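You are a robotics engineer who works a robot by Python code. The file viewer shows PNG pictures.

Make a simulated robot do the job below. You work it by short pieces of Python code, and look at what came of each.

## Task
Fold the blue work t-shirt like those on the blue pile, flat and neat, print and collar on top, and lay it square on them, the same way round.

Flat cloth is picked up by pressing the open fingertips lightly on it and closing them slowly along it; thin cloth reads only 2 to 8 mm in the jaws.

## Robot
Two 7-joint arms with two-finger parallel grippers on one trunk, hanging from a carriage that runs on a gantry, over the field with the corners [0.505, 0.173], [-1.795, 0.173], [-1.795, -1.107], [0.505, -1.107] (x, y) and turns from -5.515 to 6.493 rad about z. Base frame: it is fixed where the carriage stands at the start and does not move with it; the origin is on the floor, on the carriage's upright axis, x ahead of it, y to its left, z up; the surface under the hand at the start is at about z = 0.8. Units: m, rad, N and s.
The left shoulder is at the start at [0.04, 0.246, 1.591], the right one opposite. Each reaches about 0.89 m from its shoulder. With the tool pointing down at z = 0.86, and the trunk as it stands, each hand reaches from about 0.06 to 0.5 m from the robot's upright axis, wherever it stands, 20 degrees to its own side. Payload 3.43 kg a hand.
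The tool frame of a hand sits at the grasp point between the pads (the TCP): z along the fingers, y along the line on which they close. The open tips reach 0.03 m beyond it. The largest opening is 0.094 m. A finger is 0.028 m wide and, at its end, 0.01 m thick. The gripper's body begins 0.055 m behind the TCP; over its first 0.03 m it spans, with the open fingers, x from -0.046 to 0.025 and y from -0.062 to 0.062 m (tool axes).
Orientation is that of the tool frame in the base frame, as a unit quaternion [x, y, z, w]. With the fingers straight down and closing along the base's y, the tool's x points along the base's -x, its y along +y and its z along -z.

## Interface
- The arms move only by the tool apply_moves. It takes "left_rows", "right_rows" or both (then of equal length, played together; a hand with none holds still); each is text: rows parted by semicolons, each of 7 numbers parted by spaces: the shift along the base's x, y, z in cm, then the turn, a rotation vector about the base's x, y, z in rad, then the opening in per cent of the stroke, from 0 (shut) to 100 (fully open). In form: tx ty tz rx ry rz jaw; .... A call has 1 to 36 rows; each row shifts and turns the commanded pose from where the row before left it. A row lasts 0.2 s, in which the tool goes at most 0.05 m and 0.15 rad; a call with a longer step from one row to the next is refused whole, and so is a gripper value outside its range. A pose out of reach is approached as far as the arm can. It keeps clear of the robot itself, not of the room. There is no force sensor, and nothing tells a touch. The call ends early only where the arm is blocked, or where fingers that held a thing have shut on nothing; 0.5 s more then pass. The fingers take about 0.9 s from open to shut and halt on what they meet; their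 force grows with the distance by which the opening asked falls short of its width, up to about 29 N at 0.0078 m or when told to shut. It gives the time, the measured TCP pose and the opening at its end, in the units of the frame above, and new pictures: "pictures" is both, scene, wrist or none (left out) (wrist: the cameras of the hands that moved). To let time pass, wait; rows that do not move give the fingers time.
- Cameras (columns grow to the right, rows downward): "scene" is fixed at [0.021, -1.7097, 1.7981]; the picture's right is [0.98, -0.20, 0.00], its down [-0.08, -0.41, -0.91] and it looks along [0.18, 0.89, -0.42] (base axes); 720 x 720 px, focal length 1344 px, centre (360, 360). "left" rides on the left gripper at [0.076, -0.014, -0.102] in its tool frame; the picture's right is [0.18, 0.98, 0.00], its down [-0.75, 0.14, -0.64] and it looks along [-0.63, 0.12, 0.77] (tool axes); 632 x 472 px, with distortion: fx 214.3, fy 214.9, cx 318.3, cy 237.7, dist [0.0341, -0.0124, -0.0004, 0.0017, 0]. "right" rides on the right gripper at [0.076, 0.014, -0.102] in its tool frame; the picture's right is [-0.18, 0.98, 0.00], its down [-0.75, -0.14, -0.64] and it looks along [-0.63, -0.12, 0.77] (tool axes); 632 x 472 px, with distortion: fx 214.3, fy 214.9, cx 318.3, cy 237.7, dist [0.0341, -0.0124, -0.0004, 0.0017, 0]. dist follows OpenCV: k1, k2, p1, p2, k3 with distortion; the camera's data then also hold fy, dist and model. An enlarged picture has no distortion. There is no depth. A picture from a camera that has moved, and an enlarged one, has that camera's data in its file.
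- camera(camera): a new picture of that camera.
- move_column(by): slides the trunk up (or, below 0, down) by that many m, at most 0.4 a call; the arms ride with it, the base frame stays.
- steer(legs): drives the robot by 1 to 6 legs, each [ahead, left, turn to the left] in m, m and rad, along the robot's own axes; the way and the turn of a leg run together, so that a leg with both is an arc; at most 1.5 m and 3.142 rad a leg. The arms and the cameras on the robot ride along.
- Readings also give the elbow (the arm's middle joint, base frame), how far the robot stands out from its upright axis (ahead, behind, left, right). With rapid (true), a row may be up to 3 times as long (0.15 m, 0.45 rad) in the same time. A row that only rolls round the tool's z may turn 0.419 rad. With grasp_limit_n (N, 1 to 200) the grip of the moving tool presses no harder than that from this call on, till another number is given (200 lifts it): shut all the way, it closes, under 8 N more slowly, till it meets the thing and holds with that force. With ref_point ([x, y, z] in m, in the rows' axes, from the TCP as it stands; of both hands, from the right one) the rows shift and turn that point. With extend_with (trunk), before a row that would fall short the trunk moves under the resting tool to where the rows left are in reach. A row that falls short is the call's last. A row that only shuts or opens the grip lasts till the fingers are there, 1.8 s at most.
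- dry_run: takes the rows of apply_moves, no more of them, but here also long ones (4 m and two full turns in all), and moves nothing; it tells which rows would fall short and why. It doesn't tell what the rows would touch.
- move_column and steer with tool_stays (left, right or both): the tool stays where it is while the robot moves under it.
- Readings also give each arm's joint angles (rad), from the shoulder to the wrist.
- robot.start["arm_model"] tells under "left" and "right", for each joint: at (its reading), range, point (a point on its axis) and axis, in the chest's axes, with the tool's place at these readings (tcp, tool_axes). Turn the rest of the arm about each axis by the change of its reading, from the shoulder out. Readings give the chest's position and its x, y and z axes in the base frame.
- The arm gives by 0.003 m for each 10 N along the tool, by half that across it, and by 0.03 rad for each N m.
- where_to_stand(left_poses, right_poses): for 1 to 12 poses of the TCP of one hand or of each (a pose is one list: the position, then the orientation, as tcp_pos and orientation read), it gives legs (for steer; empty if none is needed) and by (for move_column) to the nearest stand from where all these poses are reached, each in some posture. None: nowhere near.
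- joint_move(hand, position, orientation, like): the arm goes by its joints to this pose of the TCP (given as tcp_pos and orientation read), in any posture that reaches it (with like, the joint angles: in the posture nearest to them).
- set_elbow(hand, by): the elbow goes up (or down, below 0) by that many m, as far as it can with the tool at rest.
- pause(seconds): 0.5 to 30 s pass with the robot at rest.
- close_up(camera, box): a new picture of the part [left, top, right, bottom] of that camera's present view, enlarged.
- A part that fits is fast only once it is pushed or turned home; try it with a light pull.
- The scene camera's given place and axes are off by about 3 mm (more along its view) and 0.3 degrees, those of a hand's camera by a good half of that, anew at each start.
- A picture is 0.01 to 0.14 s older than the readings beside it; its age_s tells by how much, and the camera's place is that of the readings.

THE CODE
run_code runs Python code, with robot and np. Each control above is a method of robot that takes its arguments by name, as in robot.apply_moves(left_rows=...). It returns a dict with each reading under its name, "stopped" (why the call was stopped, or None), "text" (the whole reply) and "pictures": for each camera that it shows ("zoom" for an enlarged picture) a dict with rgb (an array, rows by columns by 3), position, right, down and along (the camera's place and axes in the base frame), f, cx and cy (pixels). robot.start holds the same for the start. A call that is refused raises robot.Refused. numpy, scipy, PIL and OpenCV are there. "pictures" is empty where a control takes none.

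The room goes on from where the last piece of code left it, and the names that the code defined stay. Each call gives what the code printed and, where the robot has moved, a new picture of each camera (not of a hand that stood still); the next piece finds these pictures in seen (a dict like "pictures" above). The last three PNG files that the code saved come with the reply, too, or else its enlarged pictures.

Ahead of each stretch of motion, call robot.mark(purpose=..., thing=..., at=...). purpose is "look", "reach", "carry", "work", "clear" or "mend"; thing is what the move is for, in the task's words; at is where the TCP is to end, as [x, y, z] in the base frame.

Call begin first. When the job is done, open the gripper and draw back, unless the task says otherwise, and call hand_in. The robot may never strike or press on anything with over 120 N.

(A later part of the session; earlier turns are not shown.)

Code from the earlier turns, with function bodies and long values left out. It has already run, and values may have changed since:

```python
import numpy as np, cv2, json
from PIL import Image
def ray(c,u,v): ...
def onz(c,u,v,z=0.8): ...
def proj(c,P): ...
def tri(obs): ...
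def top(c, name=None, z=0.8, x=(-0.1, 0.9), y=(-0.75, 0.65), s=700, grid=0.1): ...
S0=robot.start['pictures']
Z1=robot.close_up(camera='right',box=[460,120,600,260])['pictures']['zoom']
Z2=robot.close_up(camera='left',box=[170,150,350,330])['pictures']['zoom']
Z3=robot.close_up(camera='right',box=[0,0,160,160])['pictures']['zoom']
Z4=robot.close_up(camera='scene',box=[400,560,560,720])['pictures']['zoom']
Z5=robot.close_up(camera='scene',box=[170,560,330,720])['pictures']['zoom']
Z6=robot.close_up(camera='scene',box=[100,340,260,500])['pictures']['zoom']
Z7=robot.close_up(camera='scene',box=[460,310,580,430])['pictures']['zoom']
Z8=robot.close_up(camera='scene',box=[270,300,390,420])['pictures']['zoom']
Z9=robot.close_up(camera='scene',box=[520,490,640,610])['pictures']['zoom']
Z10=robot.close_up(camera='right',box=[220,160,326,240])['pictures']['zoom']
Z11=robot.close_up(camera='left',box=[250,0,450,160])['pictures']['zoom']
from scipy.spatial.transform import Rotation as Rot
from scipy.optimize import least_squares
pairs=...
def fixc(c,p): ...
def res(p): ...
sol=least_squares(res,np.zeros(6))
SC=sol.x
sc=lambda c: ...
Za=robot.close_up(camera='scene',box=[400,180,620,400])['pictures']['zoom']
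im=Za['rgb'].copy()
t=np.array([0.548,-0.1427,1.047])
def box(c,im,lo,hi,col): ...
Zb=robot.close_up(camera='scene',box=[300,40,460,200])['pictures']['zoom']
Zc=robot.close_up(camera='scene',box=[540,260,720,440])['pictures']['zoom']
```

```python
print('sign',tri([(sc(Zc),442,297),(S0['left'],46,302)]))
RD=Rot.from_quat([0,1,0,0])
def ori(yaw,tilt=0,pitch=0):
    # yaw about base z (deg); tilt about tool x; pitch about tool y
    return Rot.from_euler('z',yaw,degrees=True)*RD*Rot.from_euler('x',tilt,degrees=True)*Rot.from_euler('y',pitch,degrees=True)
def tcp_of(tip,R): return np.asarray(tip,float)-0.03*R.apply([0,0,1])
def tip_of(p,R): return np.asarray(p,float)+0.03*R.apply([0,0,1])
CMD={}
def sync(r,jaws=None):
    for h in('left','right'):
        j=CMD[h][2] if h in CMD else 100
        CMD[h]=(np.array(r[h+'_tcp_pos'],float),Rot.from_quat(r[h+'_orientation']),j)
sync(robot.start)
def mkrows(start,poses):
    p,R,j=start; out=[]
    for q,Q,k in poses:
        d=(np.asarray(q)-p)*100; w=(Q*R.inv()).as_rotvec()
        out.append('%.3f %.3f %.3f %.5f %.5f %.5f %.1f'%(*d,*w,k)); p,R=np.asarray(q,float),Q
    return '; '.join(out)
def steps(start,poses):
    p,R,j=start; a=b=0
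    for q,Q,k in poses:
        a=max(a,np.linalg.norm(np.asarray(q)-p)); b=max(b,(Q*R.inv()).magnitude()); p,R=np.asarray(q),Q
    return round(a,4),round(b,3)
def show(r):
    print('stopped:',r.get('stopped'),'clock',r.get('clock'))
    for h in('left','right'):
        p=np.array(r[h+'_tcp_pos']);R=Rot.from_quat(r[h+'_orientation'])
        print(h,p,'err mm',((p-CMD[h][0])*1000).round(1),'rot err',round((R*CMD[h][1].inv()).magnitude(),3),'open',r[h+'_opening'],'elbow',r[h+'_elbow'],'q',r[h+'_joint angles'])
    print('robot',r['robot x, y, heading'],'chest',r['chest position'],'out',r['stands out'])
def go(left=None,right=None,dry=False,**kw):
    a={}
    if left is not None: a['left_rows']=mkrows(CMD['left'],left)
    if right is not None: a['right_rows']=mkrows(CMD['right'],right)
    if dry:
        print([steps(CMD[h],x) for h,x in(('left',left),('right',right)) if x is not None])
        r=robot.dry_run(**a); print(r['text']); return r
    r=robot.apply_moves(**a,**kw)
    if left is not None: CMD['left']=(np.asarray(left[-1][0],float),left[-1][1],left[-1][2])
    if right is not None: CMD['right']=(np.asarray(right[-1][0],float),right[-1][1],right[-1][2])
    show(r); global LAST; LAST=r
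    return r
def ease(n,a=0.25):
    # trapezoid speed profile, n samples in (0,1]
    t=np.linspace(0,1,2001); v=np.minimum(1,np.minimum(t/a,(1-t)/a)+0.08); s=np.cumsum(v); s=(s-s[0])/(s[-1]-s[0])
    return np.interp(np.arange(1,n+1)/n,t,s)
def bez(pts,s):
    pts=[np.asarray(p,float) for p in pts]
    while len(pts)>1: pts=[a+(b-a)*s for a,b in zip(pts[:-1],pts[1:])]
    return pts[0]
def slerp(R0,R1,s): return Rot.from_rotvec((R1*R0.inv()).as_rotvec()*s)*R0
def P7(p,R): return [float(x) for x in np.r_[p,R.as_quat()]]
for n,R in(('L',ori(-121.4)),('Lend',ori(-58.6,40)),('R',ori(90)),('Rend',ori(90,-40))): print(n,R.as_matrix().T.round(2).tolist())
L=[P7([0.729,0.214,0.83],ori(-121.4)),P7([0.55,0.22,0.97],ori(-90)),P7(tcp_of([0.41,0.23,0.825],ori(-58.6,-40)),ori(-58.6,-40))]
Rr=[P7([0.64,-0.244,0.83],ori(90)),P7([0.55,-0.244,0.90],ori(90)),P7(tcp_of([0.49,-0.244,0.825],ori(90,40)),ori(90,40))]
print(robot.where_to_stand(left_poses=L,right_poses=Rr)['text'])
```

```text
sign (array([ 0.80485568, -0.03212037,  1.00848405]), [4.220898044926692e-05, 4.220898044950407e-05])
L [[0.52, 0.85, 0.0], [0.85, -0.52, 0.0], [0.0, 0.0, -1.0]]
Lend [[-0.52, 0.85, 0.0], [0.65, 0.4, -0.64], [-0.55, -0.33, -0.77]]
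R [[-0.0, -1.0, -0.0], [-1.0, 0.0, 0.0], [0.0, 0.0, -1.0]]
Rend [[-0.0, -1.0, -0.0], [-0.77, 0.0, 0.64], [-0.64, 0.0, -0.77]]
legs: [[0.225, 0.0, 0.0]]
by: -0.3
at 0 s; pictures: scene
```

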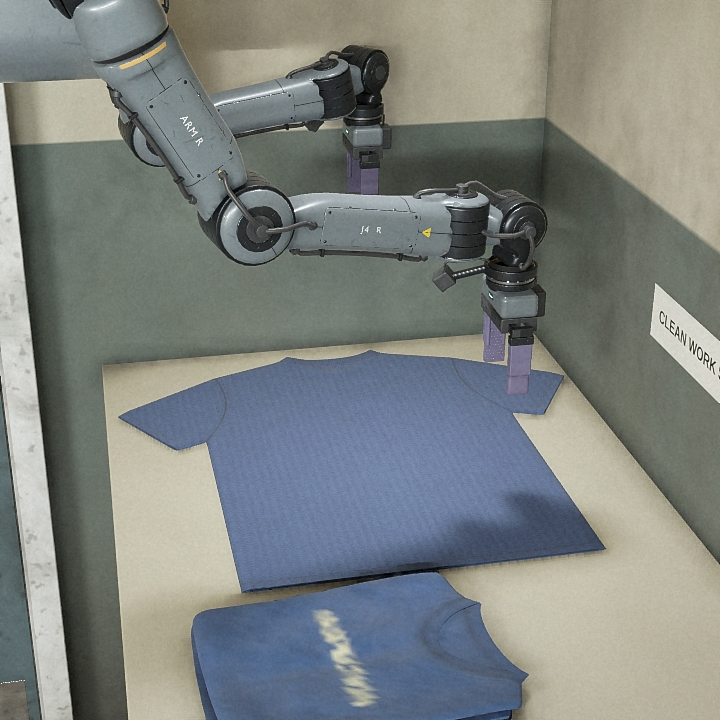

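```python
AM=robot.start['arm_model']
def fk(h,q):
    m=AM[h]; R=np.eye(3); t=np.zeros(3); pts=[]; axs=[]
    for i in range(7):
        a=np.array(m['axis'][i],float); a/=np.linalg.norm(a); p=np.array(m['point'][i])
        pts.append(R@p+t); axs.append(R@a)
        Ri=Rot.from_rotvec(a*(q[i]-m['at'][i])).as_matrix()
        t=t+R@(p-Ri@p); R=R@Ri
    return R@np.array(m['tcp'])+t, R@np.array(m['tool_axes']).T, np.array(pts), np.array(axs)
def ik(h,stand,p,R,q0,it=60):
    x,y,th,z=stand; B=Rot.from_euler('z',th).as_matrix()
    pl=B.T@(np.asarray(p)-[x,y,z]); Rl=B.T@R.as_matrix()
    rg=np.array(AM[h]['range']); lo=rg[:,0]+0.05; hi=rg[:,1]-0.05; q=np.array(q0,float)
    for k in range(it):
        P,Q,pts,axs=fk(h,q)
        e=np.r_[pl-P,0.3*Rot.from_matrix(Rl@Q.T).as_rotvec()]
        if np.linalg.norm(e)<2e-4: break
        J=np.vstack([np.cross(axs,P-pts).T,0.3*axs.T])
        act=np.ones(7)
        for _ in range(3):
            Jw=J*act; dq=Jw.T@np.linalg.solve(Jw@Jw.T+1e-4*np.eye(6),e)
            hit=((q+dq<lo)&(dq<0)&(q<=lo+1e-6))|((q+dq>hi)&(dq>0)&(q>=hi-1e-6))
            if not hit.any(): break
            act[hit]=0
        dq*=min(1,0.2/max(1e-9,abs(dq).max())); q=np.clip(q+dq,lo,hi)
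    P,Q,pts,axs=fk(h,q)
    return q,np.linalg.norm(e),pts@B.T+[x,y,z]
def track(h,stand,keys,q0,n=6,pr=True):
    q=np.array(q0); x,y,th,z=stand; B=Rot.from_euler('z',th)
    P,Q,_,_=fk(h,q); p0=B.apply(P)+[x,y,z]; R0=B*Rot.from_matrix(Q); worst=0
    for p,R in keys:
        p=np.asarray(p,float)
        for s in np.arange(1,n+1)/n:
            q,e,pts=ik(h,stand,p0+(p-p0)*s,slerp(R0,R,s),q); worst=max(worst,e)
        if pr: print(' ',h,p.round(3),'e %.4f'%e,'q',q.round(2),'elb',pts[3].round(2))
        p0,R0=p,R
    return q,worst
KL=[([0.729,0.214,0.83],ori(-121.4)),([0.55,0.22,0.97],ori(-90)),(tcp_of([0.41,0.23,0.825],ori(-58.6,-40)),ori(-58.6,-40))]
KR=[([0.64,-0.244,0.83],ori(90)),([0.55,-0.244,0.90],ori(90)),(tcp_of([0.49,-0.244,0.825],ori(90,40)),ori(90,40))]
KL2=[([0.10,0.214,0.83],ori(-58.6)),([0.27,0.22,0.97],ori(-90)),(tcp_of([0.42,0.23,0.83],ori(-121.4,40)),ori(-121.4,40))]
KR2=[([0.19,-0.244,0.83],ori(90)),([0.27,-0.244,0.90],ori(90)),(tcp_of([0.34,-0.244,0.825],ori(90,-40)),ori(90,-40))]
for st in [(0.2,-0.02,0,1.43),(0.2,-0.02,0,1.39),(0.24,-0.02,0,1.45)]:
    print(st)
    ql,_=track('left',st,KL,robot.start['left_joint angles']); qr,_=track('right',st,KR,robot.start['right_joint angles'])
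    s2=(0.02,-0.02,0,st[3])
    track('left',s2,KL2,ql); track('right',s2,KR2,qr)
```

```text
(0.2, -0.02, 0, 1.43)
  left [0.729 0.214 0.83 ] e 0.0002 q [ 0.36  0.06 -0.06  1.02 -0.37 -1.35 -1.72] elb [0.39 0.25 1.12]
  left [0.55 0.22 0.97] e 0.0000 q [-0.22 -0.1   0.1   2.07 -0.28 -1.85 -1.42] elb [0.2  0.2  1.09]
  left [0.394 0.22  0.848] e 0.0000 q [-0.33  0.58 -1.21  1.83  1.41 -0.77 -0.99] elb [0.16 0.39 1.14]
  right [ 0.64  -0.244  0.83 ] e 0.0000 q [ 0.12  0.12 -0.06  1.33 -0.81 -1.39 -0.72] elb [ 0.31 -0.31  1.1 ]
  right [ 0.55  -0.244  0.9  ] e 0.0000 q [-0.15 -0.15  0.25  1.82 -1.04 -1.7  -0.8 ] elb [ 0.22 -0.22  1.09]
  right [ 0.471 -0.244  0.848] e 0.0002 q [-0.33  0.76 -0.98  1.9   0.7  -0.65 -0.96] elb [ 0.17 -0.48  1.18]
  left [0.1   0.214 0.83 ] e 0.0000 q [-0.71  0.78 -0.57  2.07 -0.2  -1.06  0.08] elb [-0.08  0.45  1.22]
  left [0.27 0.22 0.97] e 0.0000 q [ 0.69  1.   -1.34  2.25 -1.42 -0.68  1.13] elb [0.2  0.5  1.27]
  left [0.436 0.22  0.853] e 0.0167 q [ 1.12 -0.06 -2.52  0.55 -1.36  0.61  0.12] elb [0.35 0.19 1.26]
  right [ 0.19  -0.244  0.83 ] e 0.0000 q [-0.5   0.6  -0.39  1.97 -0.75 -1.16 -0.22] elb [-0.05 -0.45  1.16]
  right [ 0.27  -0.244  0.9  ] e 0.0001 q [-0.37 -0.25  0.36  2.02 -1.42 -1.66 -0.58] elb [-0.03 -0.19  1.11]
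  right [ 0.359 -0.244  0.848] e 0.0289 q [ 0.13 -0.04  0.02  1.18 -0.12 -1.96 -1.45] elb [ 0.14 -0.25  1.1 ]
(0.2, -0.02, 0, 1.39)
  left [0.729 0.214 0.83 ] e 0.0001 q [ 0.32  0.03  0.    1.18 -0.38 -1.49 -1.75] elb [0.38 0.24 1.08]
  left [0.55 0.22 0.97] e 0.0007 q [-0.2   0.   -0.02  2.16 -0.   -1.96 -1.55] elb [0.2  0.23 1.05]
  left [0.394 0.22  0.848] e 0.0001 q [ 0.94  0.6  -2.5   2.09 -0.05 -1.71  1.27] elb [0.46 0.4  1.2 ]
  right [ 0.64  -0.244  0.83 ] e 0.0000 q [ 0.09  0.02  0.08  1.47 -0.85 -1.55 -0.8 ] elb [ 0.3  -0.28  1.06]
  right [ 0.55  -0.244  0.9  ] e 0.0000 q [-0.14 -0.27  0.32  1.94 -0.98 -1.83 -0.97] elb [ 0.22 -0.18  1.06]
  right [ 0.471 -0.244  0.848] e 0.0000 q [-0.33  0.83 -1.01  2.04  0.77 -0.72 -1.01] elb [ 0.17 -0.5   1.15]
  left [0.1   0.214 0.83 ] e 0.0001 q [ 0.71  1.   -2.16  2.2  -0.37 -1.03  1.18] elb [0.18 0.5  1.22]
  left [0.27 0.22 0.97] e 0.0000 q [ 1.21  1.01 -1.84  2.37 -1.29 -0.53  1.31] elb [0.25 0.5  1.31]
  left [0.436 0.22  0.853] e 0.0001 q [ 1.21 -0.02 -2.49  0.68 -1.42  0.6   0.14] elb [0.37 0.2  1.25]
  right [ 0.19  -0.244  0.83 ] e 0.0000 q [-0.55  0.47 -0.2   2.08 -1.09 -1.25 -0.07] elb [-0.07 -0.42  1.11]
  right [ 0.27  -0.244  0.9  ] e 0.0000 q [-0.43 -0.35  0.35  2.18 -1.07 -1.74 -0.97] elb [-0.05 -0.16  1.09]
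  right [ 0.359 -0.244  0.848] e 0.0637 q [ 0.06 -0.01 -0.06  1.33  0.09 -1.96 -1.59] elb [ 0.11 -0.26  1.05]
(0.24, -0.02, 0, 1.45)
  left [0.729 0.214 0.83 ] e 0.0001 q [ 0.23  0.07 -0.06  1.13 -0.36 -1.34 -1.72] elb [0.39 0.25 1.13]
  left [0.55 0.22 0.97] e 0.0000 q [-0.35 -0.08  0.08  2.12 -0.26 -1.77 -1.42] elb [0.19 0.2  1.12]
  left [0.394 0.22  0.848] e 0.0000 q [-0.36  0.58 -1.28  1.75  1.42 -0.71 -0.88] elb [0.18 0.39 1.17]
  right [ 0.64  -0.244  0.83 ] e 0.0000 q [ 0.02  0.17 -0.11  1.4  -0.78 -1.33 -0.7 ] elb [ 0.32 -0.32  1.12]
  right [ 0.55  -0.244  0.9  ] e 0.0000 q [-0.27 -0.07  0.18  1.86 -1.03 -1.6  -0.74] elb [ 0.22 -0.25  1.12]
  right [ 0.471 -0.244  0.848] e 0.0001 q [-0.4   0.74 -1.    1.85  0.76 -0.55 -0.98] elb [ 0.19 -0.47  1.2 ]
  left [0.1   0.214 0.83 ] e 0.0000 q [-0.61  0.81 -0.69  2.   -0.19 -1.02  0.14] elb [-0.06  0.46  1.23]
  left [0.27 0.22 0.97] e 0.0000 q [ 0.53  0.98 -1.2   2.18 -1.42 -0.74  1.04] elb [0.18 0.49 1.27]
  left [0.436 0.22  0.853] e 0.0234 q [ 1.06 -0.08 -2.52  0.46 -1.35  0.61  0.09] elb [0.34 0.18 1.26]
  right [ 0.19  -0.244  0.83 ] e 0.0000 q [-0.47  0.61 -0.46  1.91 -0.63 -1.12 -0.29] elb [-0.04 -0.45  1.18]
  right [ 0.27  -0.244  0.9  ] e 0.0000 q [-0.37 -0.07  0.23  1.95 -1.42 -1.55 -0.39] elb [-0.03 -0.25  1.12]
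  right [ 0.359 -0.244  0.848] e 0.0110 q [ 0.16 -0.03 -0.02  1.11  0.   -1.96 -1.54] elb [ 0.15 -0.26  1.12]
at 0 s; pictures: none, as the robot has not moved
```

```python
robot.mark(purpose='reach',thing='far sleeve and hem corner of the blue t-shirt',at=[0.729,0.214,0.83])
r=robot.steer(legs=[[0.18,-0.07,0]]); sync(r); show(r)
r=robot.move_column(by=-0.17); sync(r); show(r); LAST=r
def reach(h,ctrl,R1,j1,n,rot_end=0.85,jaw_end=0.6):
    p0,R0,j0=CMD[h]; S=ease(n); out=[]
    nr=max(1,int(round(n*rot_end))); SR=np.r_[ease(nr,0.15),np.ones(n-nr)]
    nj=max(1,int(round(n*jaw_end)))
    for i,s in enumerate(S):
        out.append((bez([p0]+list(ctrl),s),slerp(R0,R1,SR[i]),j0+(j1-j0)*min(1,(i+1)/nj)))
    return out
A_L=reach('left',[[0.69,0.24,0.94],[0.729,0.214,0.90],[0.729,0.214,0.85]],ori(-121.4),43,18,rot_end=0.95)
A_R=reach('right',[[0.67,-0.235,0.885],[0.640,-0.244,0.88],[0.640,-0.244,0.85]],ori(90),43,18,rot_end=0.95)
go(A_L,A_R,dry=True)
```

```text
stopped: None clock 1.8
left [0.6435 0.3255 1.1285] err mm [0. 0. 0.] rot err 0.0 open 0.0939 elbow [0.304, 0.229, 1.265] q [0.159, 0.14, 0.178, 1.618, 0.445, -1.824, -0.632]
right [ 0.729  -0.2131  1.0471] err mm [0. 0. 0.] rot err 0.0 open 0.0939 elbow [0.377, -0.284, 1.291] q [0.389, -0.079, -0.188, 1.112, 0.019, -1.51, 0.185]
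robot [0.1829, -0.0669, -0.001] chest [0.181, -0.0704, 1.5909] out [0.59, 0.09, 0.46, 0.31]
stopped: None clock 4.5
left [0.6438 0.3251 0.9593] err mm [0. 0. 0.] rot err 0.0 open 0.0939 elbow [0.305, 0.229, 1.096] q [0.159, 0.141, 0.175, 1.618, 0.456, -1.826, -0.637]
right [ 0.7292 -0.2132  0.8777] err mm [0. 0. 0.] rot err 0.0 open 0.0939 elbow [0.378, -0.284, 1.121] q [0.387, -0.08, -0.188, 1.115, 0.033, -1.511, 0.171]
robot [0.1838, -0.0669, 0.003] chest [0.1816, -0.0704, 1.4212] out [0.59, 0.09, 0.46, 0.31]
[(np.float64(0.0172), 0.143), (np.float64(0.0109), 0.106)]
every row is in reach
at 4 s; pictures: scene, right, left
```

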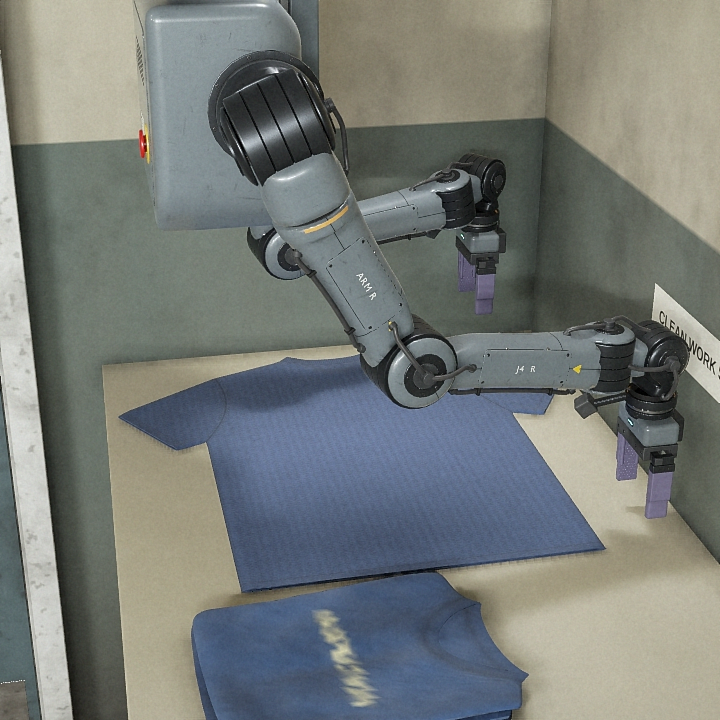

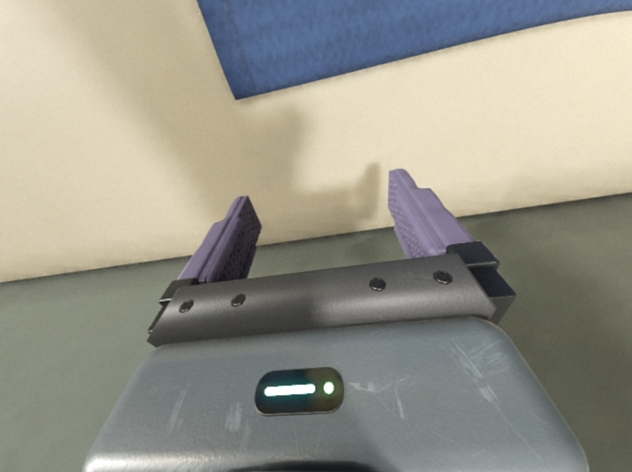

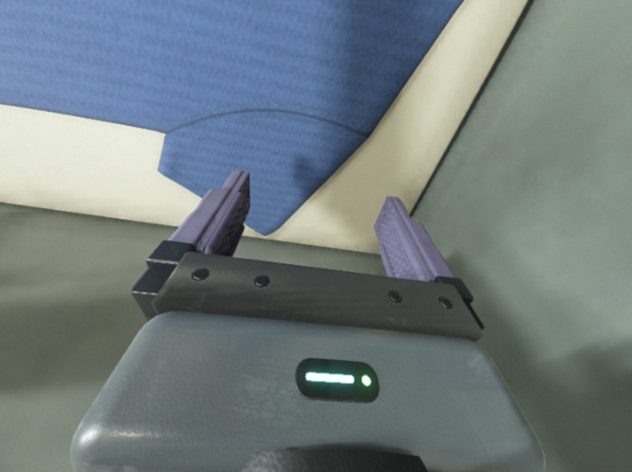

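```python
print('hem corner',tri([(seen['right'],236,99.5),(Z10,289,271)]), onz(seen['right'],236,99.5,0.802))
print('cuff',onz(seen['left'],158.5,169,0.803),onz(seen['left'],265,235.5,0.803))
r=go(A_L,A_R,pictures='none')
```

```text
hem corner (array([ 0.66458427, -0.26076129,  0.79949037]), [3.171868988560883e-05, 3.171868988562481e-05]) [ 0.66440489 -0.25993326  0.802     ]
cuff [0.70897905 0.13674322 0.803     ] [0.79177047 0.26799796 0.803     ]
stopped: None clock 8.8
left [0.7293 0.2148 0.849 ] err mm [ 0.3  0.8 -1. ] rot err 0.005 open 0.0403 elbow [0.384, 0.212, 1.125] q [0.41, 0.103, 0.051, 1.007, -0.457, -1.408, -1.752]
right [ 0.6404 -0.2439  0.8497] err mm [ 0.4  0.1 -0.3] rot err 0.005 open 0.0403 elbow [0.308, -0.326, 1.092] q [0.166, 0.038, -0.106, 1.356, -0.735, -1.496, -0.737]
robot [0.1838, -0.0669, 0.003] chest [0.1815, -0.0704, 1.4212] out [0.6, 0.09, 0.38, 0.31]
at 9 s; pictures: scene, right, left
```

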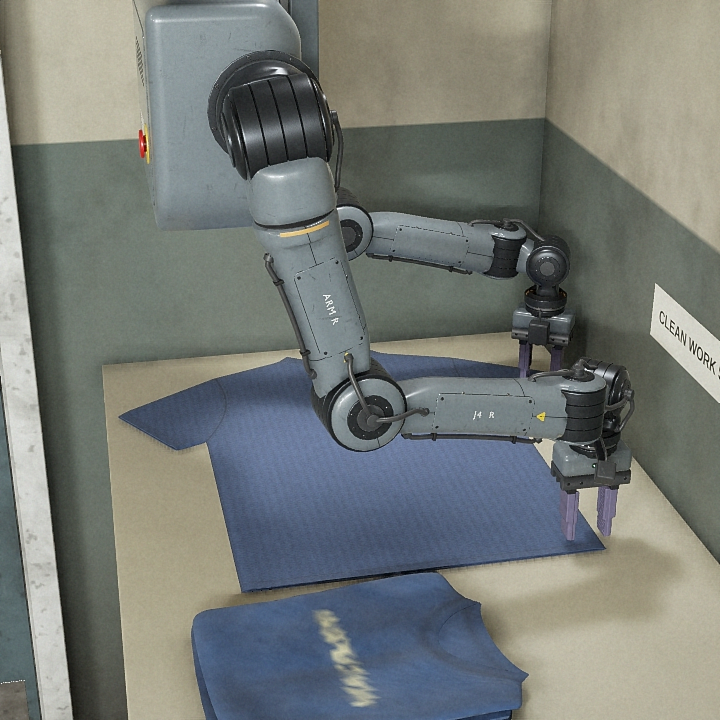

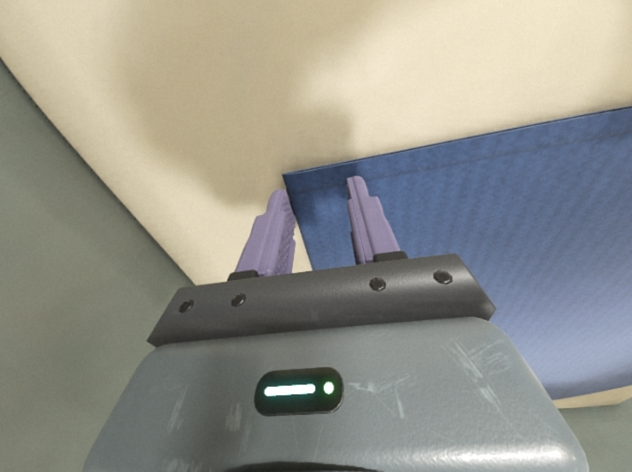

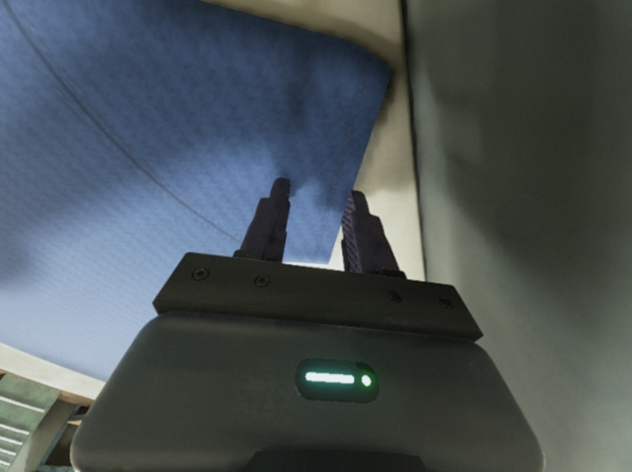

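```python
Zr=robot.close_up(camera='right',box=[260,140,380,230])['pictures']['zoom']
Zl=robot.close_up(camera='left',box=[330,30,450,120])['pictures']['zoom']
Zs=robot.close_up(camera='scene',box=[520,460,640,580])['pictures']['zoom']
```

```text
at 9 s; pictures: 026_zoom.png, 027_zoom.png, 028_zoom.png
```

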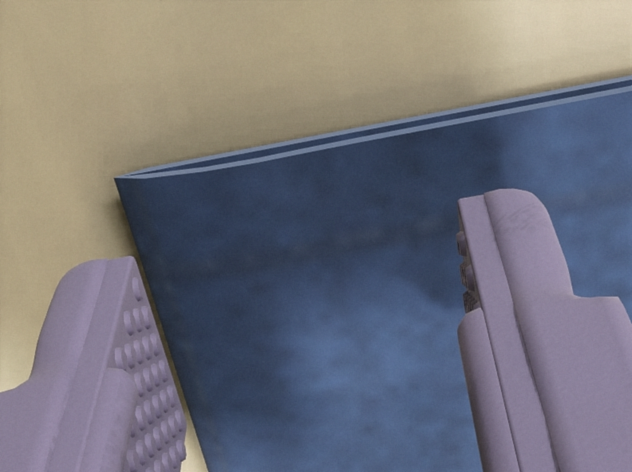

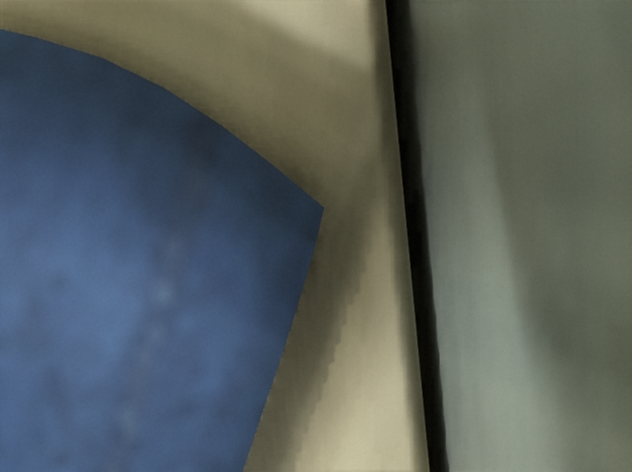

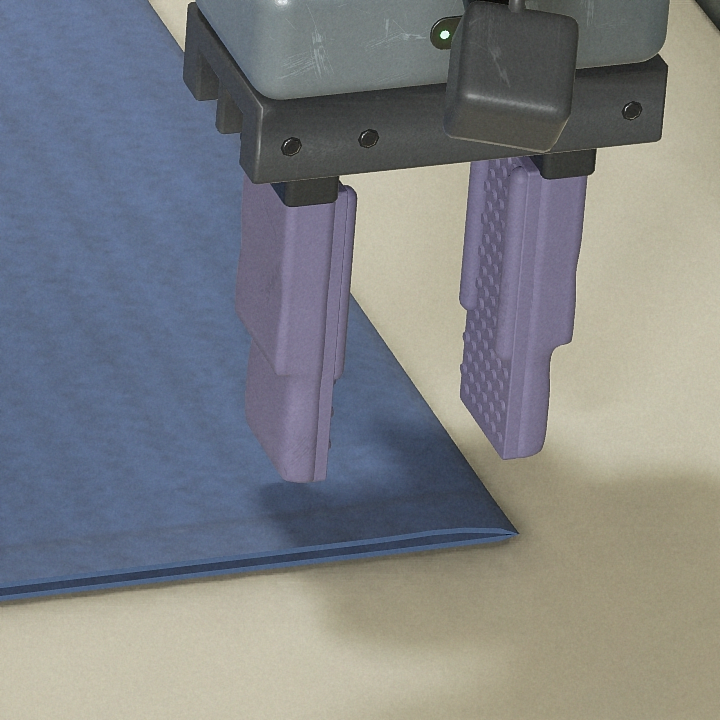

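```python
c1=dict(S0['right']); 
print('hem',tri([(Zr,114,178),(Z10,289,271)]),tri([(Zr,114,178),(sc(Zs),518,534)]))
print('tip',tri([(Zl,324,208),(Z1,392,331)]),tri([(Zl,324,208),(Z2,283,245)]))
for z in(0.798,0.8,0.802,0.804): print(z,onz(Zr,114,178,z).round(4),onz(Zl,324,208,z).round(4),onz(Zl,400,200,z).round(4))
t=np.array(LAST['right_tcp_pos'])
print(proj(sc(Zs),t+[0.02,-0.014,-0.03]),proj(sc(Zs),t+[-0.02,-0.014,-0.03]))
print(proj(Zr,t+[0.02,-0.014,-0.03]),proj(Zr,t+[-0.02,-0.014,-0.03]))
```

```text
hem (array([ 0.66402895, -0.26053221,  0.80011024]), [0.00019485558892599834, 0.0001948555889258142]) (array([ 0.6637652 , -0.26131949,  0.80163908]), [0.0003307193793883612, 0.00033071937938803557])
tip (array([0.79108968, 0.26768228, 0.80224599]), [9.989991421552732e-05, 9.989991421561104e-05]) (array([0.79054945, 0.26811258, 0.80508025]), [0.00010802672514992943, 0.00010802672514979008])
0.798 [ 0.6644 -0.2598  0.798 ] [0.7922 0.2671 0.798 ] [0.7998 0.2649 0.798 ]
0.8 [ 0.6639 -0.2606  0.8   ] [0.7917 0.2673 0.8   ] [0.7993 0.2652 0.8   ]
0.802 [ 0.6634 -0.2614  0.802 ] [0.7912 0.2676 0.802 ] [0.7987 0.2655 0.802 ]
0.804 [ 0.6628 -0.2621  0.804 ] [0.7908 0.2679 0.804 ] [0.7981 0.2658 0.804 ]
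(array(503.22166363), array(459.05800332)) (array(334.72335005), array(478.69660364))
(array(125.66010897), array(256.42344524)) (array(436.90329156), array(201.91474425))
at 9 s; pictures: none, as the robot has not moved
```

```python
def line(h,p1,n,R1=None,j1=None,S=None):
    p0,R0,j0=CMD[h]; R1=R0 if R1 is None else R1; j1=j0 if j1 is None else j1
    S=ease(n) if S is None else S
    return [(p0+(np.asarray(p1,float)-p0)*s,slerp(R0,R1,s),j0+(j1-j0)*(i+1)/n) for i,s in enumerate(S)]
S=[0.4,0.7,0.9,1.0]
r=go(line('left',[0.729,0.214,0.829],4,S=S),line('right',[0.640,-0.244,0.8285],4,S=S),pictures='none')
Zr=robot.close_up(camera='right',box=[260,140,380,230])['pictures']['zoom']
Zl=robot.close_up(camera='left',box=[255,140,375,230])['pictures']['zoom']
Zs=robot.close_up(camera='scene',box=[520,460,640,580])['pictures']['zoom']
```

```text
stopped: None clock 10.0
left [0.7308 0.2147 0.8323] err mm [1.8 0.7 3.3] rot err 0.002 open 0.0403 elbow [0.389, 0.215, 1.128] q [0.426, 0.115, 0.019, 0.932, -0.438, -1.34, -1.756]
right [ 0.6419 -0.2436  0.8321] err mm [1.9 0.4 3.6] rot err 0.007 open 0.0407 elbow [0.314, -0.334, 1.095] q [0.185, 0.066, -0.157, 1.288, -0.702, -1.433, -0.73]
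robot [0.1837, -0.0669, 0.003] chest [0.1818, -0.0704, 1.4215] out [0.6, 0.09, 0.38, 0.32]
at 10 s; pictures: scene, right, left, 030_zoom.png, 031_zoom.png, 032_zoom.png
```

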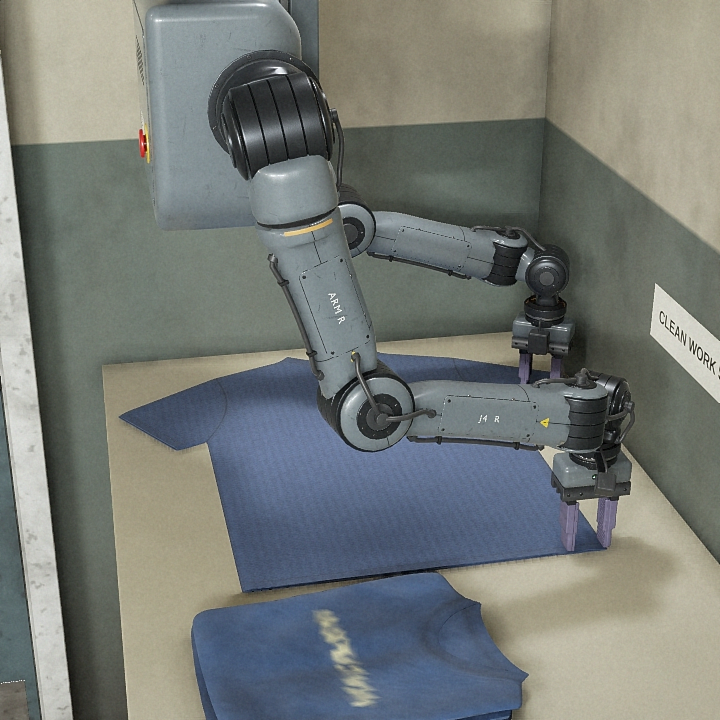

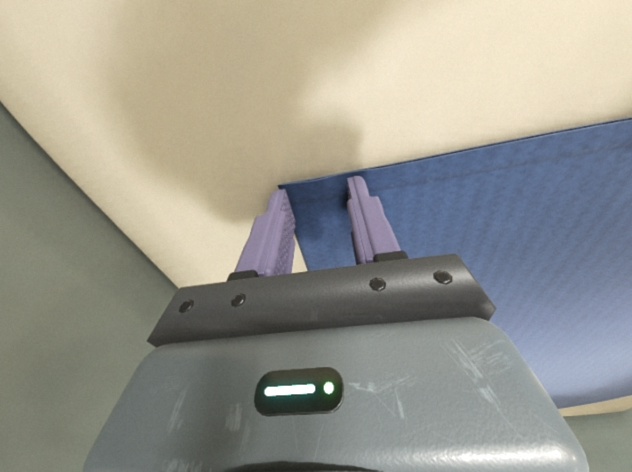

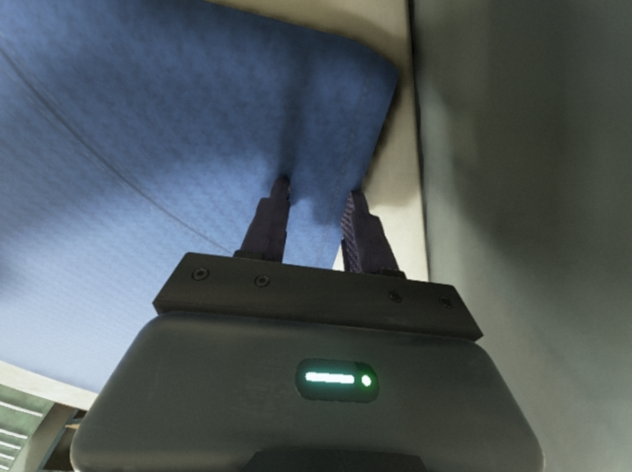

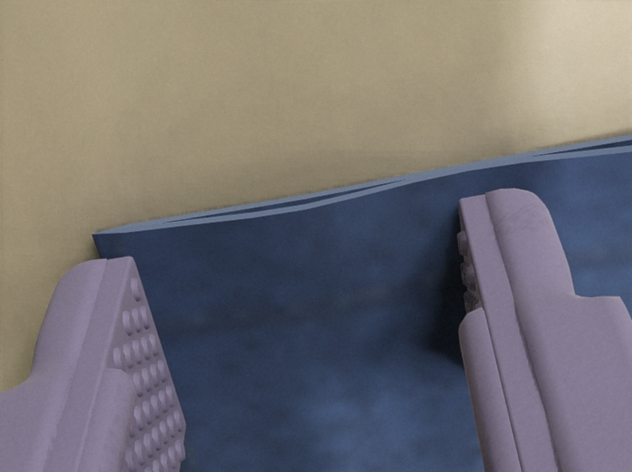

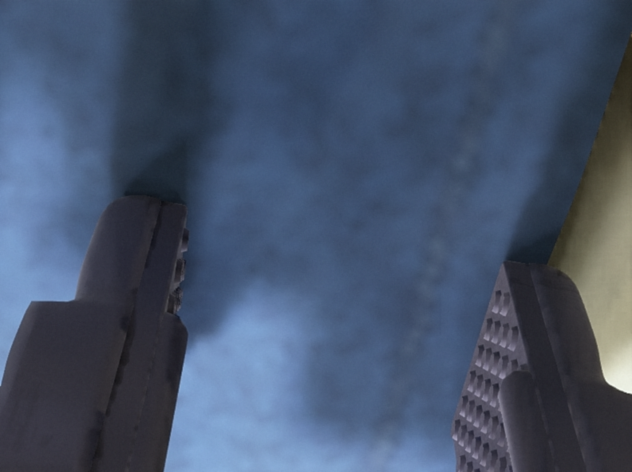

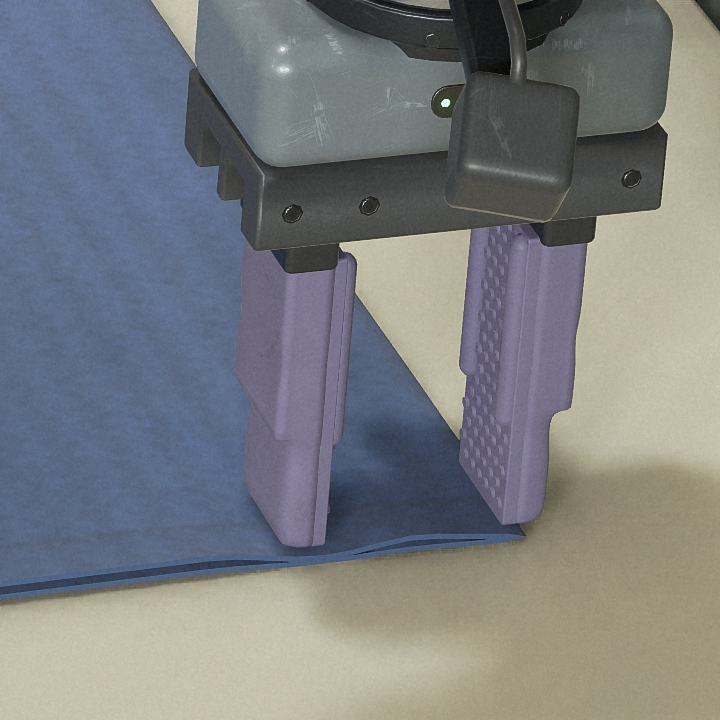

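```python
def pinch(h,inward,n=8,dz=0.0,frac=1.0,gap=0.004):
    p0,R0,j0=CMD[h]; u=np.array(inward,float); u/=np.linalg.norm(u); out=[]
    w0=j0/100*0.094; tot=(w0-gap)/2*frac
    for i in range(n+2):
        j=max(0,j0*(1-(i+1)/n)); s=min(1,max(0,i/(n-1)))   # arm one row behind, as the gripper lags
        out.append((p0+u*tot*s+[0,0,dz*min(1,(i+1)/2)],R0,j))
    return out
r=go(pinch('left',[-0.854,0.521,0],dz=0.001),pinch('right',[-1,0,0],dz=0.0012),pictures='none')
Zr=robot.close_up(camera='right',box=[240,130,400,250])['pictures']['zoom']
Zl=robot.close_up(camera='left',box=[235,130,395,250])['pictures']['zoom']
Zs=robot.close_up(camera='scene',box=[520,460,640,580])['pictures']['zoom']
```

```text
stopped: None clock 12.6
left [0.7171 0.2243 0.8325] err mm [3.6 0.8 2.5] rot err 0.005 open 0.0064 elbow [0.371, 0.215, 1.117] q [0.365, 0.11, 0.063, 1.023, -0.421, -1.375, -1.805]
right [ 0.6257 -0.244   0.8325] err mm [3.9 0.  2.8] rot err 0.003 open 0.0059 elbow [0.296, -0.334, 1.088] q [0.129, 0.063, -0.136, 1.36, -0.724, -1.449, -0.719]
robot [0.1838, -0.0669, 0.003] chest [0.1824, -0.0704, 1.42] out [0.59, 0.09, 0.39, 0.32]
at 13 s; pictures: scene, right, left, 035_zoom.png, 036_zoom.png, 037_zoom.png
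```

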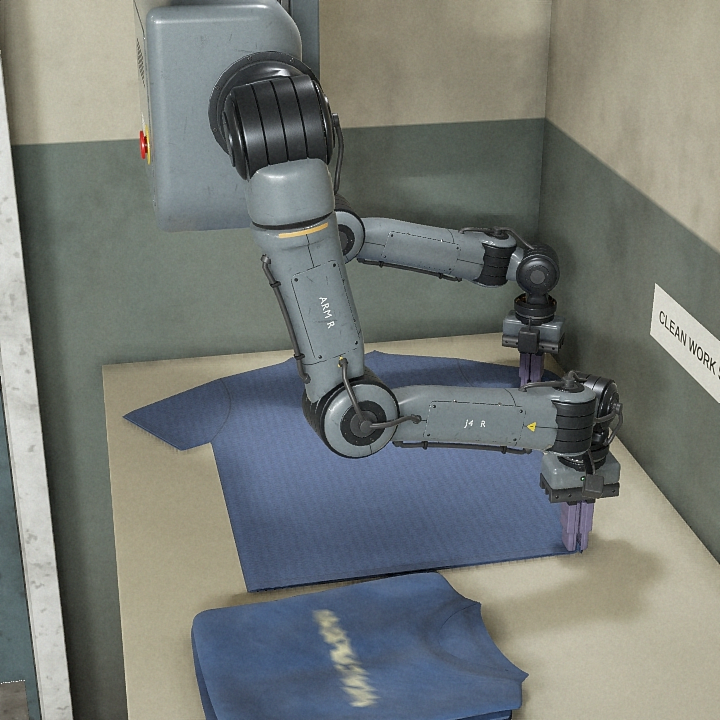

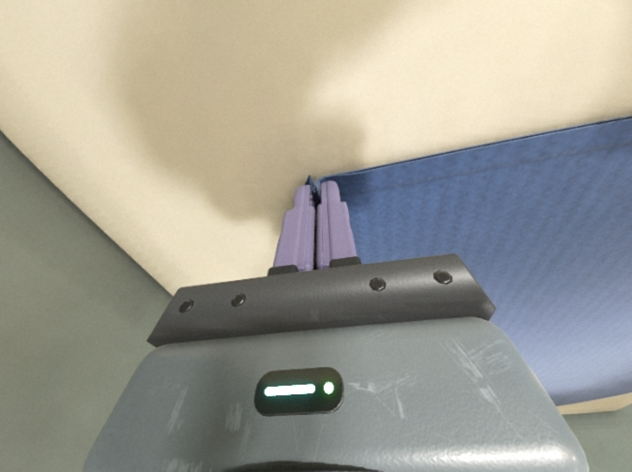

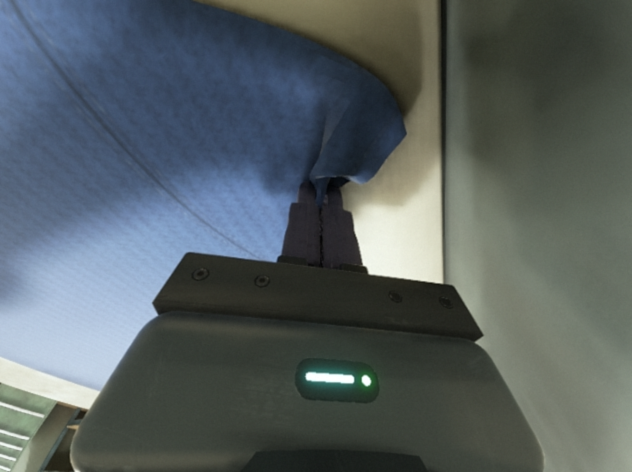

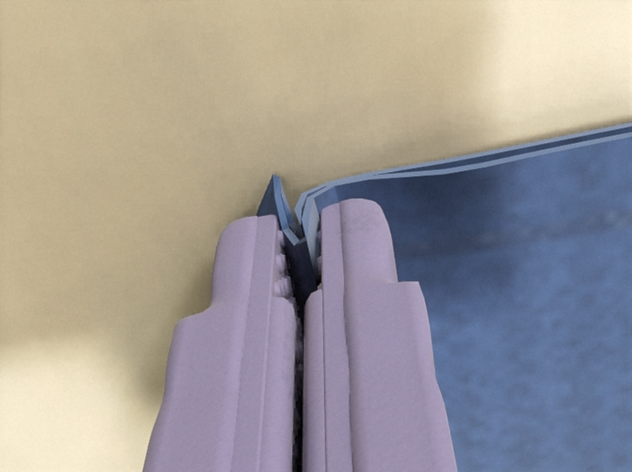

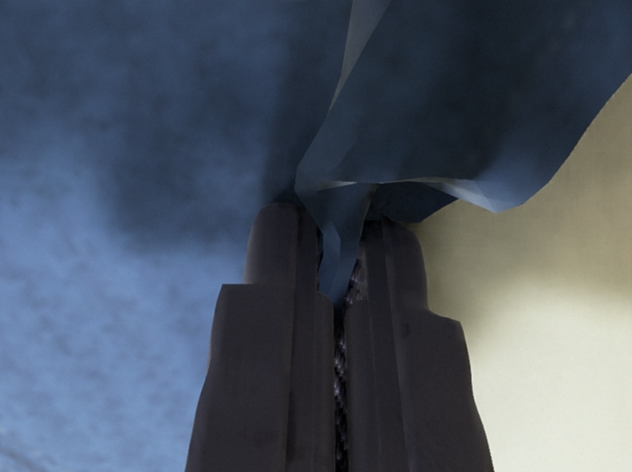

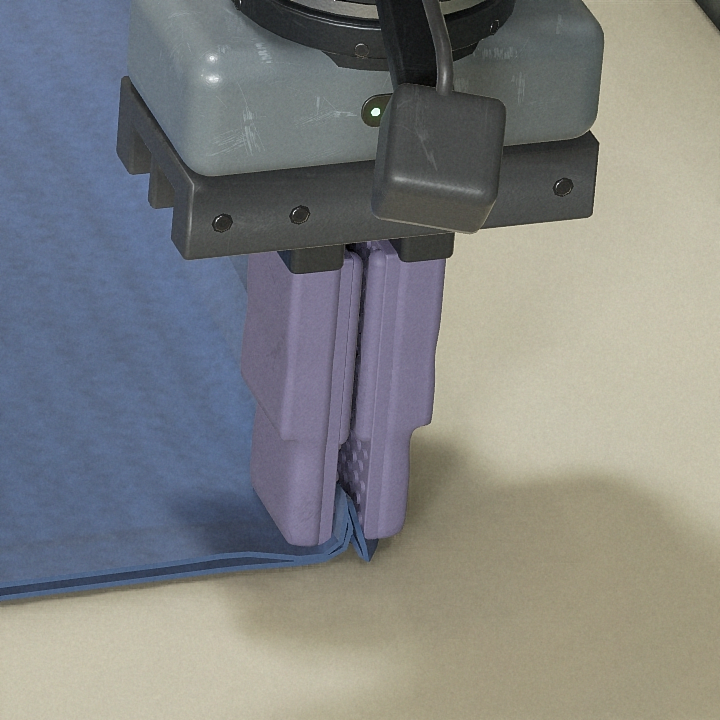

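```python
def snap(cam): return robot.camera(camera=cam)['pictures'][cam]
c=sc(snap('scene'))
top(c,'t1.png',z=0.802,x=(0,0.82),y=(-0.35,0.5),s=1100,grid=0.05)
```

```text
at 13 s; pictures: t1.png
```

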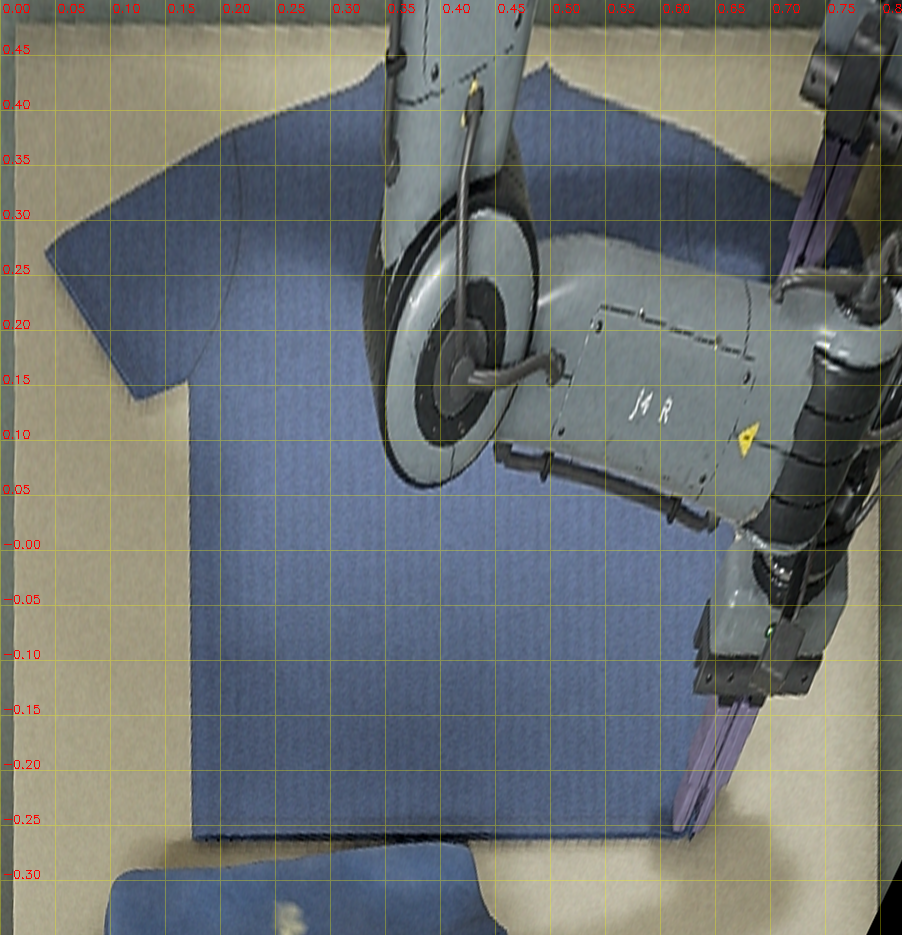

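```python
def arc(h,tip1,b,yaw0,yaw1,tilt1,n,t0=0.15):
    p0,R0,j0=CMD[h]; T0=tip_of(p0,R0); T1=np.asarray(tip1,float); out=[]
    for s in ease(n,0.2):
        th=np.pi*s; k=(1-np.cos(th))/2
        T=T0+(T1-T0)*k; T[2]=T0[2]+(T1[2]-T0[2])*s+b*np.sin(th)
        R=ori(yaw0+(yaw1-yaw0)*s,tilt1*max(0,(s-t0)/(1-t0)))
        out.append((tcp_of(T,R),R,j0))
    return out
F_L=arc('left',[0.4155,0.226,0.824],0.120,-121.4,-58.6,-38,20)
F_R=arc('right',[0.507,-0.244,0.821],0.045,90,90,38,20)
r=go(F_L,F_R,dry=True)
ql=LAST['left_joint angles'];st=(0.182,-0.0704,0,1.421)
track('left',st,[(p,R) for p,R,j in F_L[3::4]],ql);
```

```text
[(np.float64(0.0296), 0.081), (np.float64(0.0123), 0.047)]
every row is in reach
  left [0.699 0.224 0.884] e 0.0000 q [ 0.28  0.04  0.16  1.29 -0.42 -1.57 -1.72] elb [0.34 0.2  1.1 ]
  left [0.614 0.225 0.95 ] e 0.0000 q [-0.04 -0.13  0.31  1.88 -0.4  -1.65 -1.64] elb [0.24 0.14 1.08]
  left [0.499 0.224 0.954] e 0.0001 q [-0.53 -0.11  0.23  2.25 -0.29 -1.33 -1.39] elb [0.08 0.15 1.11]
  left [0.415 0.22  0.897] e 0.0000 q [-0.84  0.23 -0.22  2.18  0.53 -0.8  -1.34] elb [-0.    0.25  1.18]
  left [0.4   0.216 0.848] e 0.0000 q [-0.81  0.12 -0.27  1.98  0.67 -0.53 -1.31] elb [-0.    0.21  1.17]
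at 13 s; pictures: scene
```

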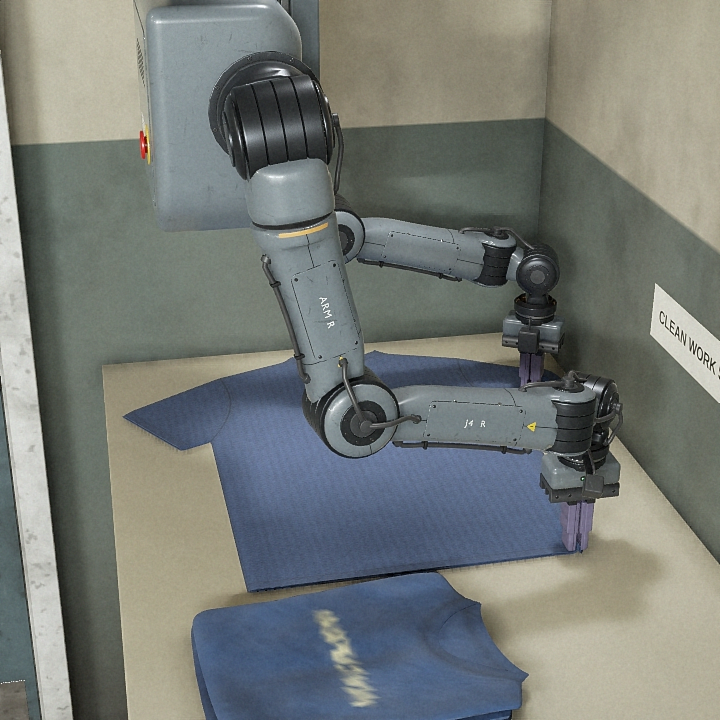

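```python
robot.mark(purpose='work',thing='fold the far side and sleeve of the blue t-shirt inward',at=[float(x) for x in F_L[-1][0]])
r=go(F_L[:13],F_R[:13],pictures='none')
Zs=robot.close_up(camera='scene',box=[340,300,620,580])['pictures']['zoom']
```

```text
stopped: None clock 16.0
left [0.4719 0.224  0.9442] err mm [-0.6  1.  -0.8] rot err 0.004 open 0.0035 elbow [0.0359, 0.196, 1.136] q [-0.668, 0.049, 0.11, 2.272, -0.113, -1.201, -1.29]
right [ 0.5218 -0.2439  0.8792] err mm [ 0.4  0.1 -0.4] rot err 0.005 open 0.0057 elbow [0.22, -0.512, 1.143] q [-0.082, 0.681, -0.803, 1.977, -0.112, -1.161, -0.469]
robot [0.1838, -0.0669, 0.003] chest [0.1813, -0.0705, 1.4212] out [0.36, 0.21, 0.39, 0.52]
at 16 s; pictures: scene, right, left, 043_zoom.png
```

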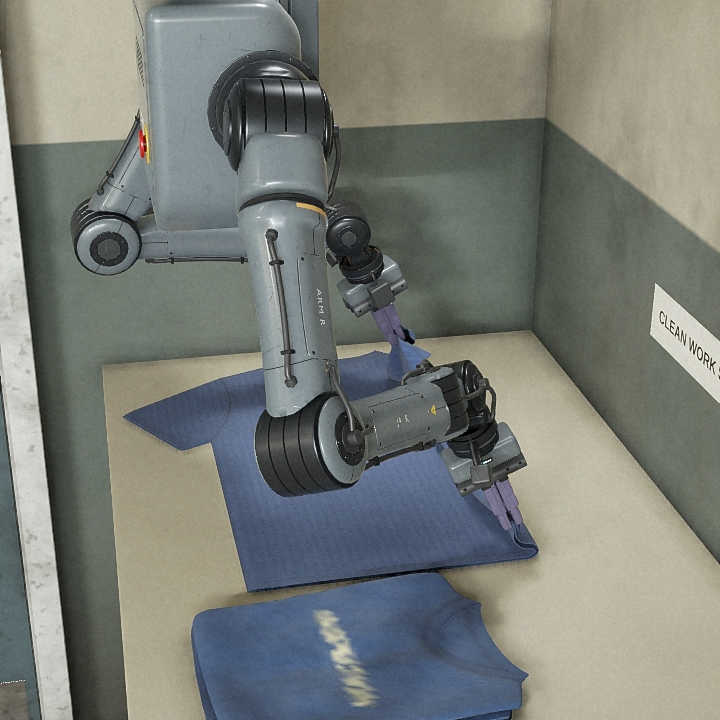

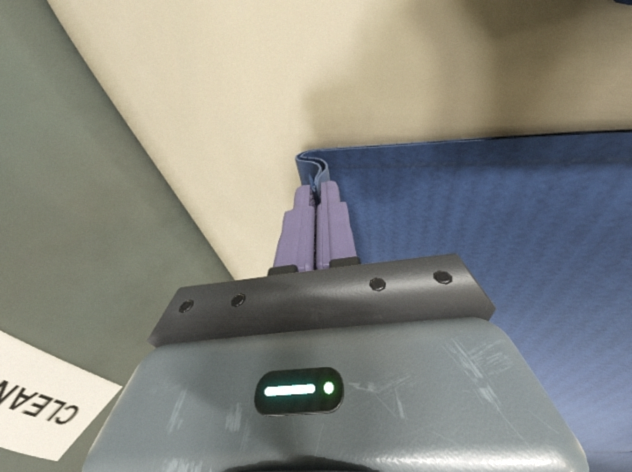

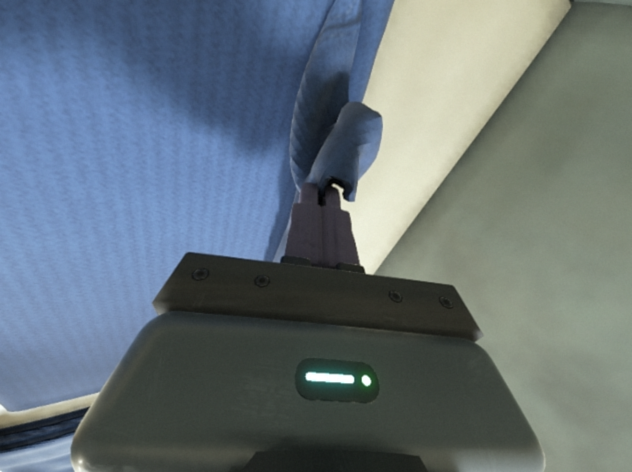

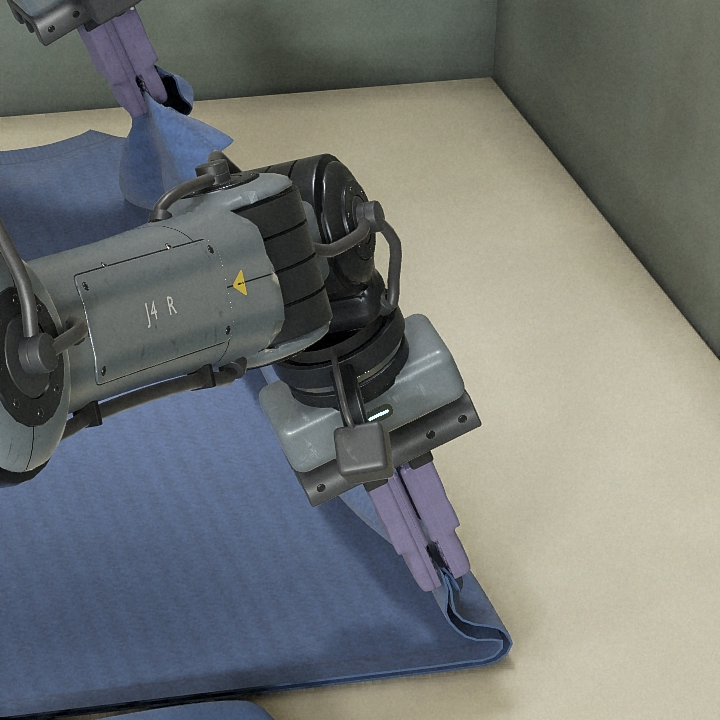

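```python
print({h:(CMD[h][0].round(4),CMD[h][2]) for h in CMD}, F_L[12][0].round(4),F_R[12][0].round(4))
rr=robot.camera(camera='left'); print(rr['text'][:600])
Zl=robot.close_up(camera='left',box=[220,60,420,230])['pictures']['zoom']
Zs=robot.close_up(camera='scene',box=[340,290,460,410])['pictures']['zoom']
Zs2=robot.close_up(camera='scene',box=[450,470,570,590])['pictures']['zoom']
print('hem fold outer',onz(sc(Zs2),0,0,0.81))
```

```text
{'left': (array([0.4725, 0.223 , 0.945 ]), 0), 'right': (array([ 0.5214, -0.244 ,  0.8796]), 0)} [0.4725 0.223  0.945 ] [ 0.5214 -0.244   0.8796]
taken
hem fold outer [ 0.50990611 -0.02230047  0.81      ]
at 16 s; pictures: 046_zoom.png, 047_zoom.png, 048_zoom.png
```

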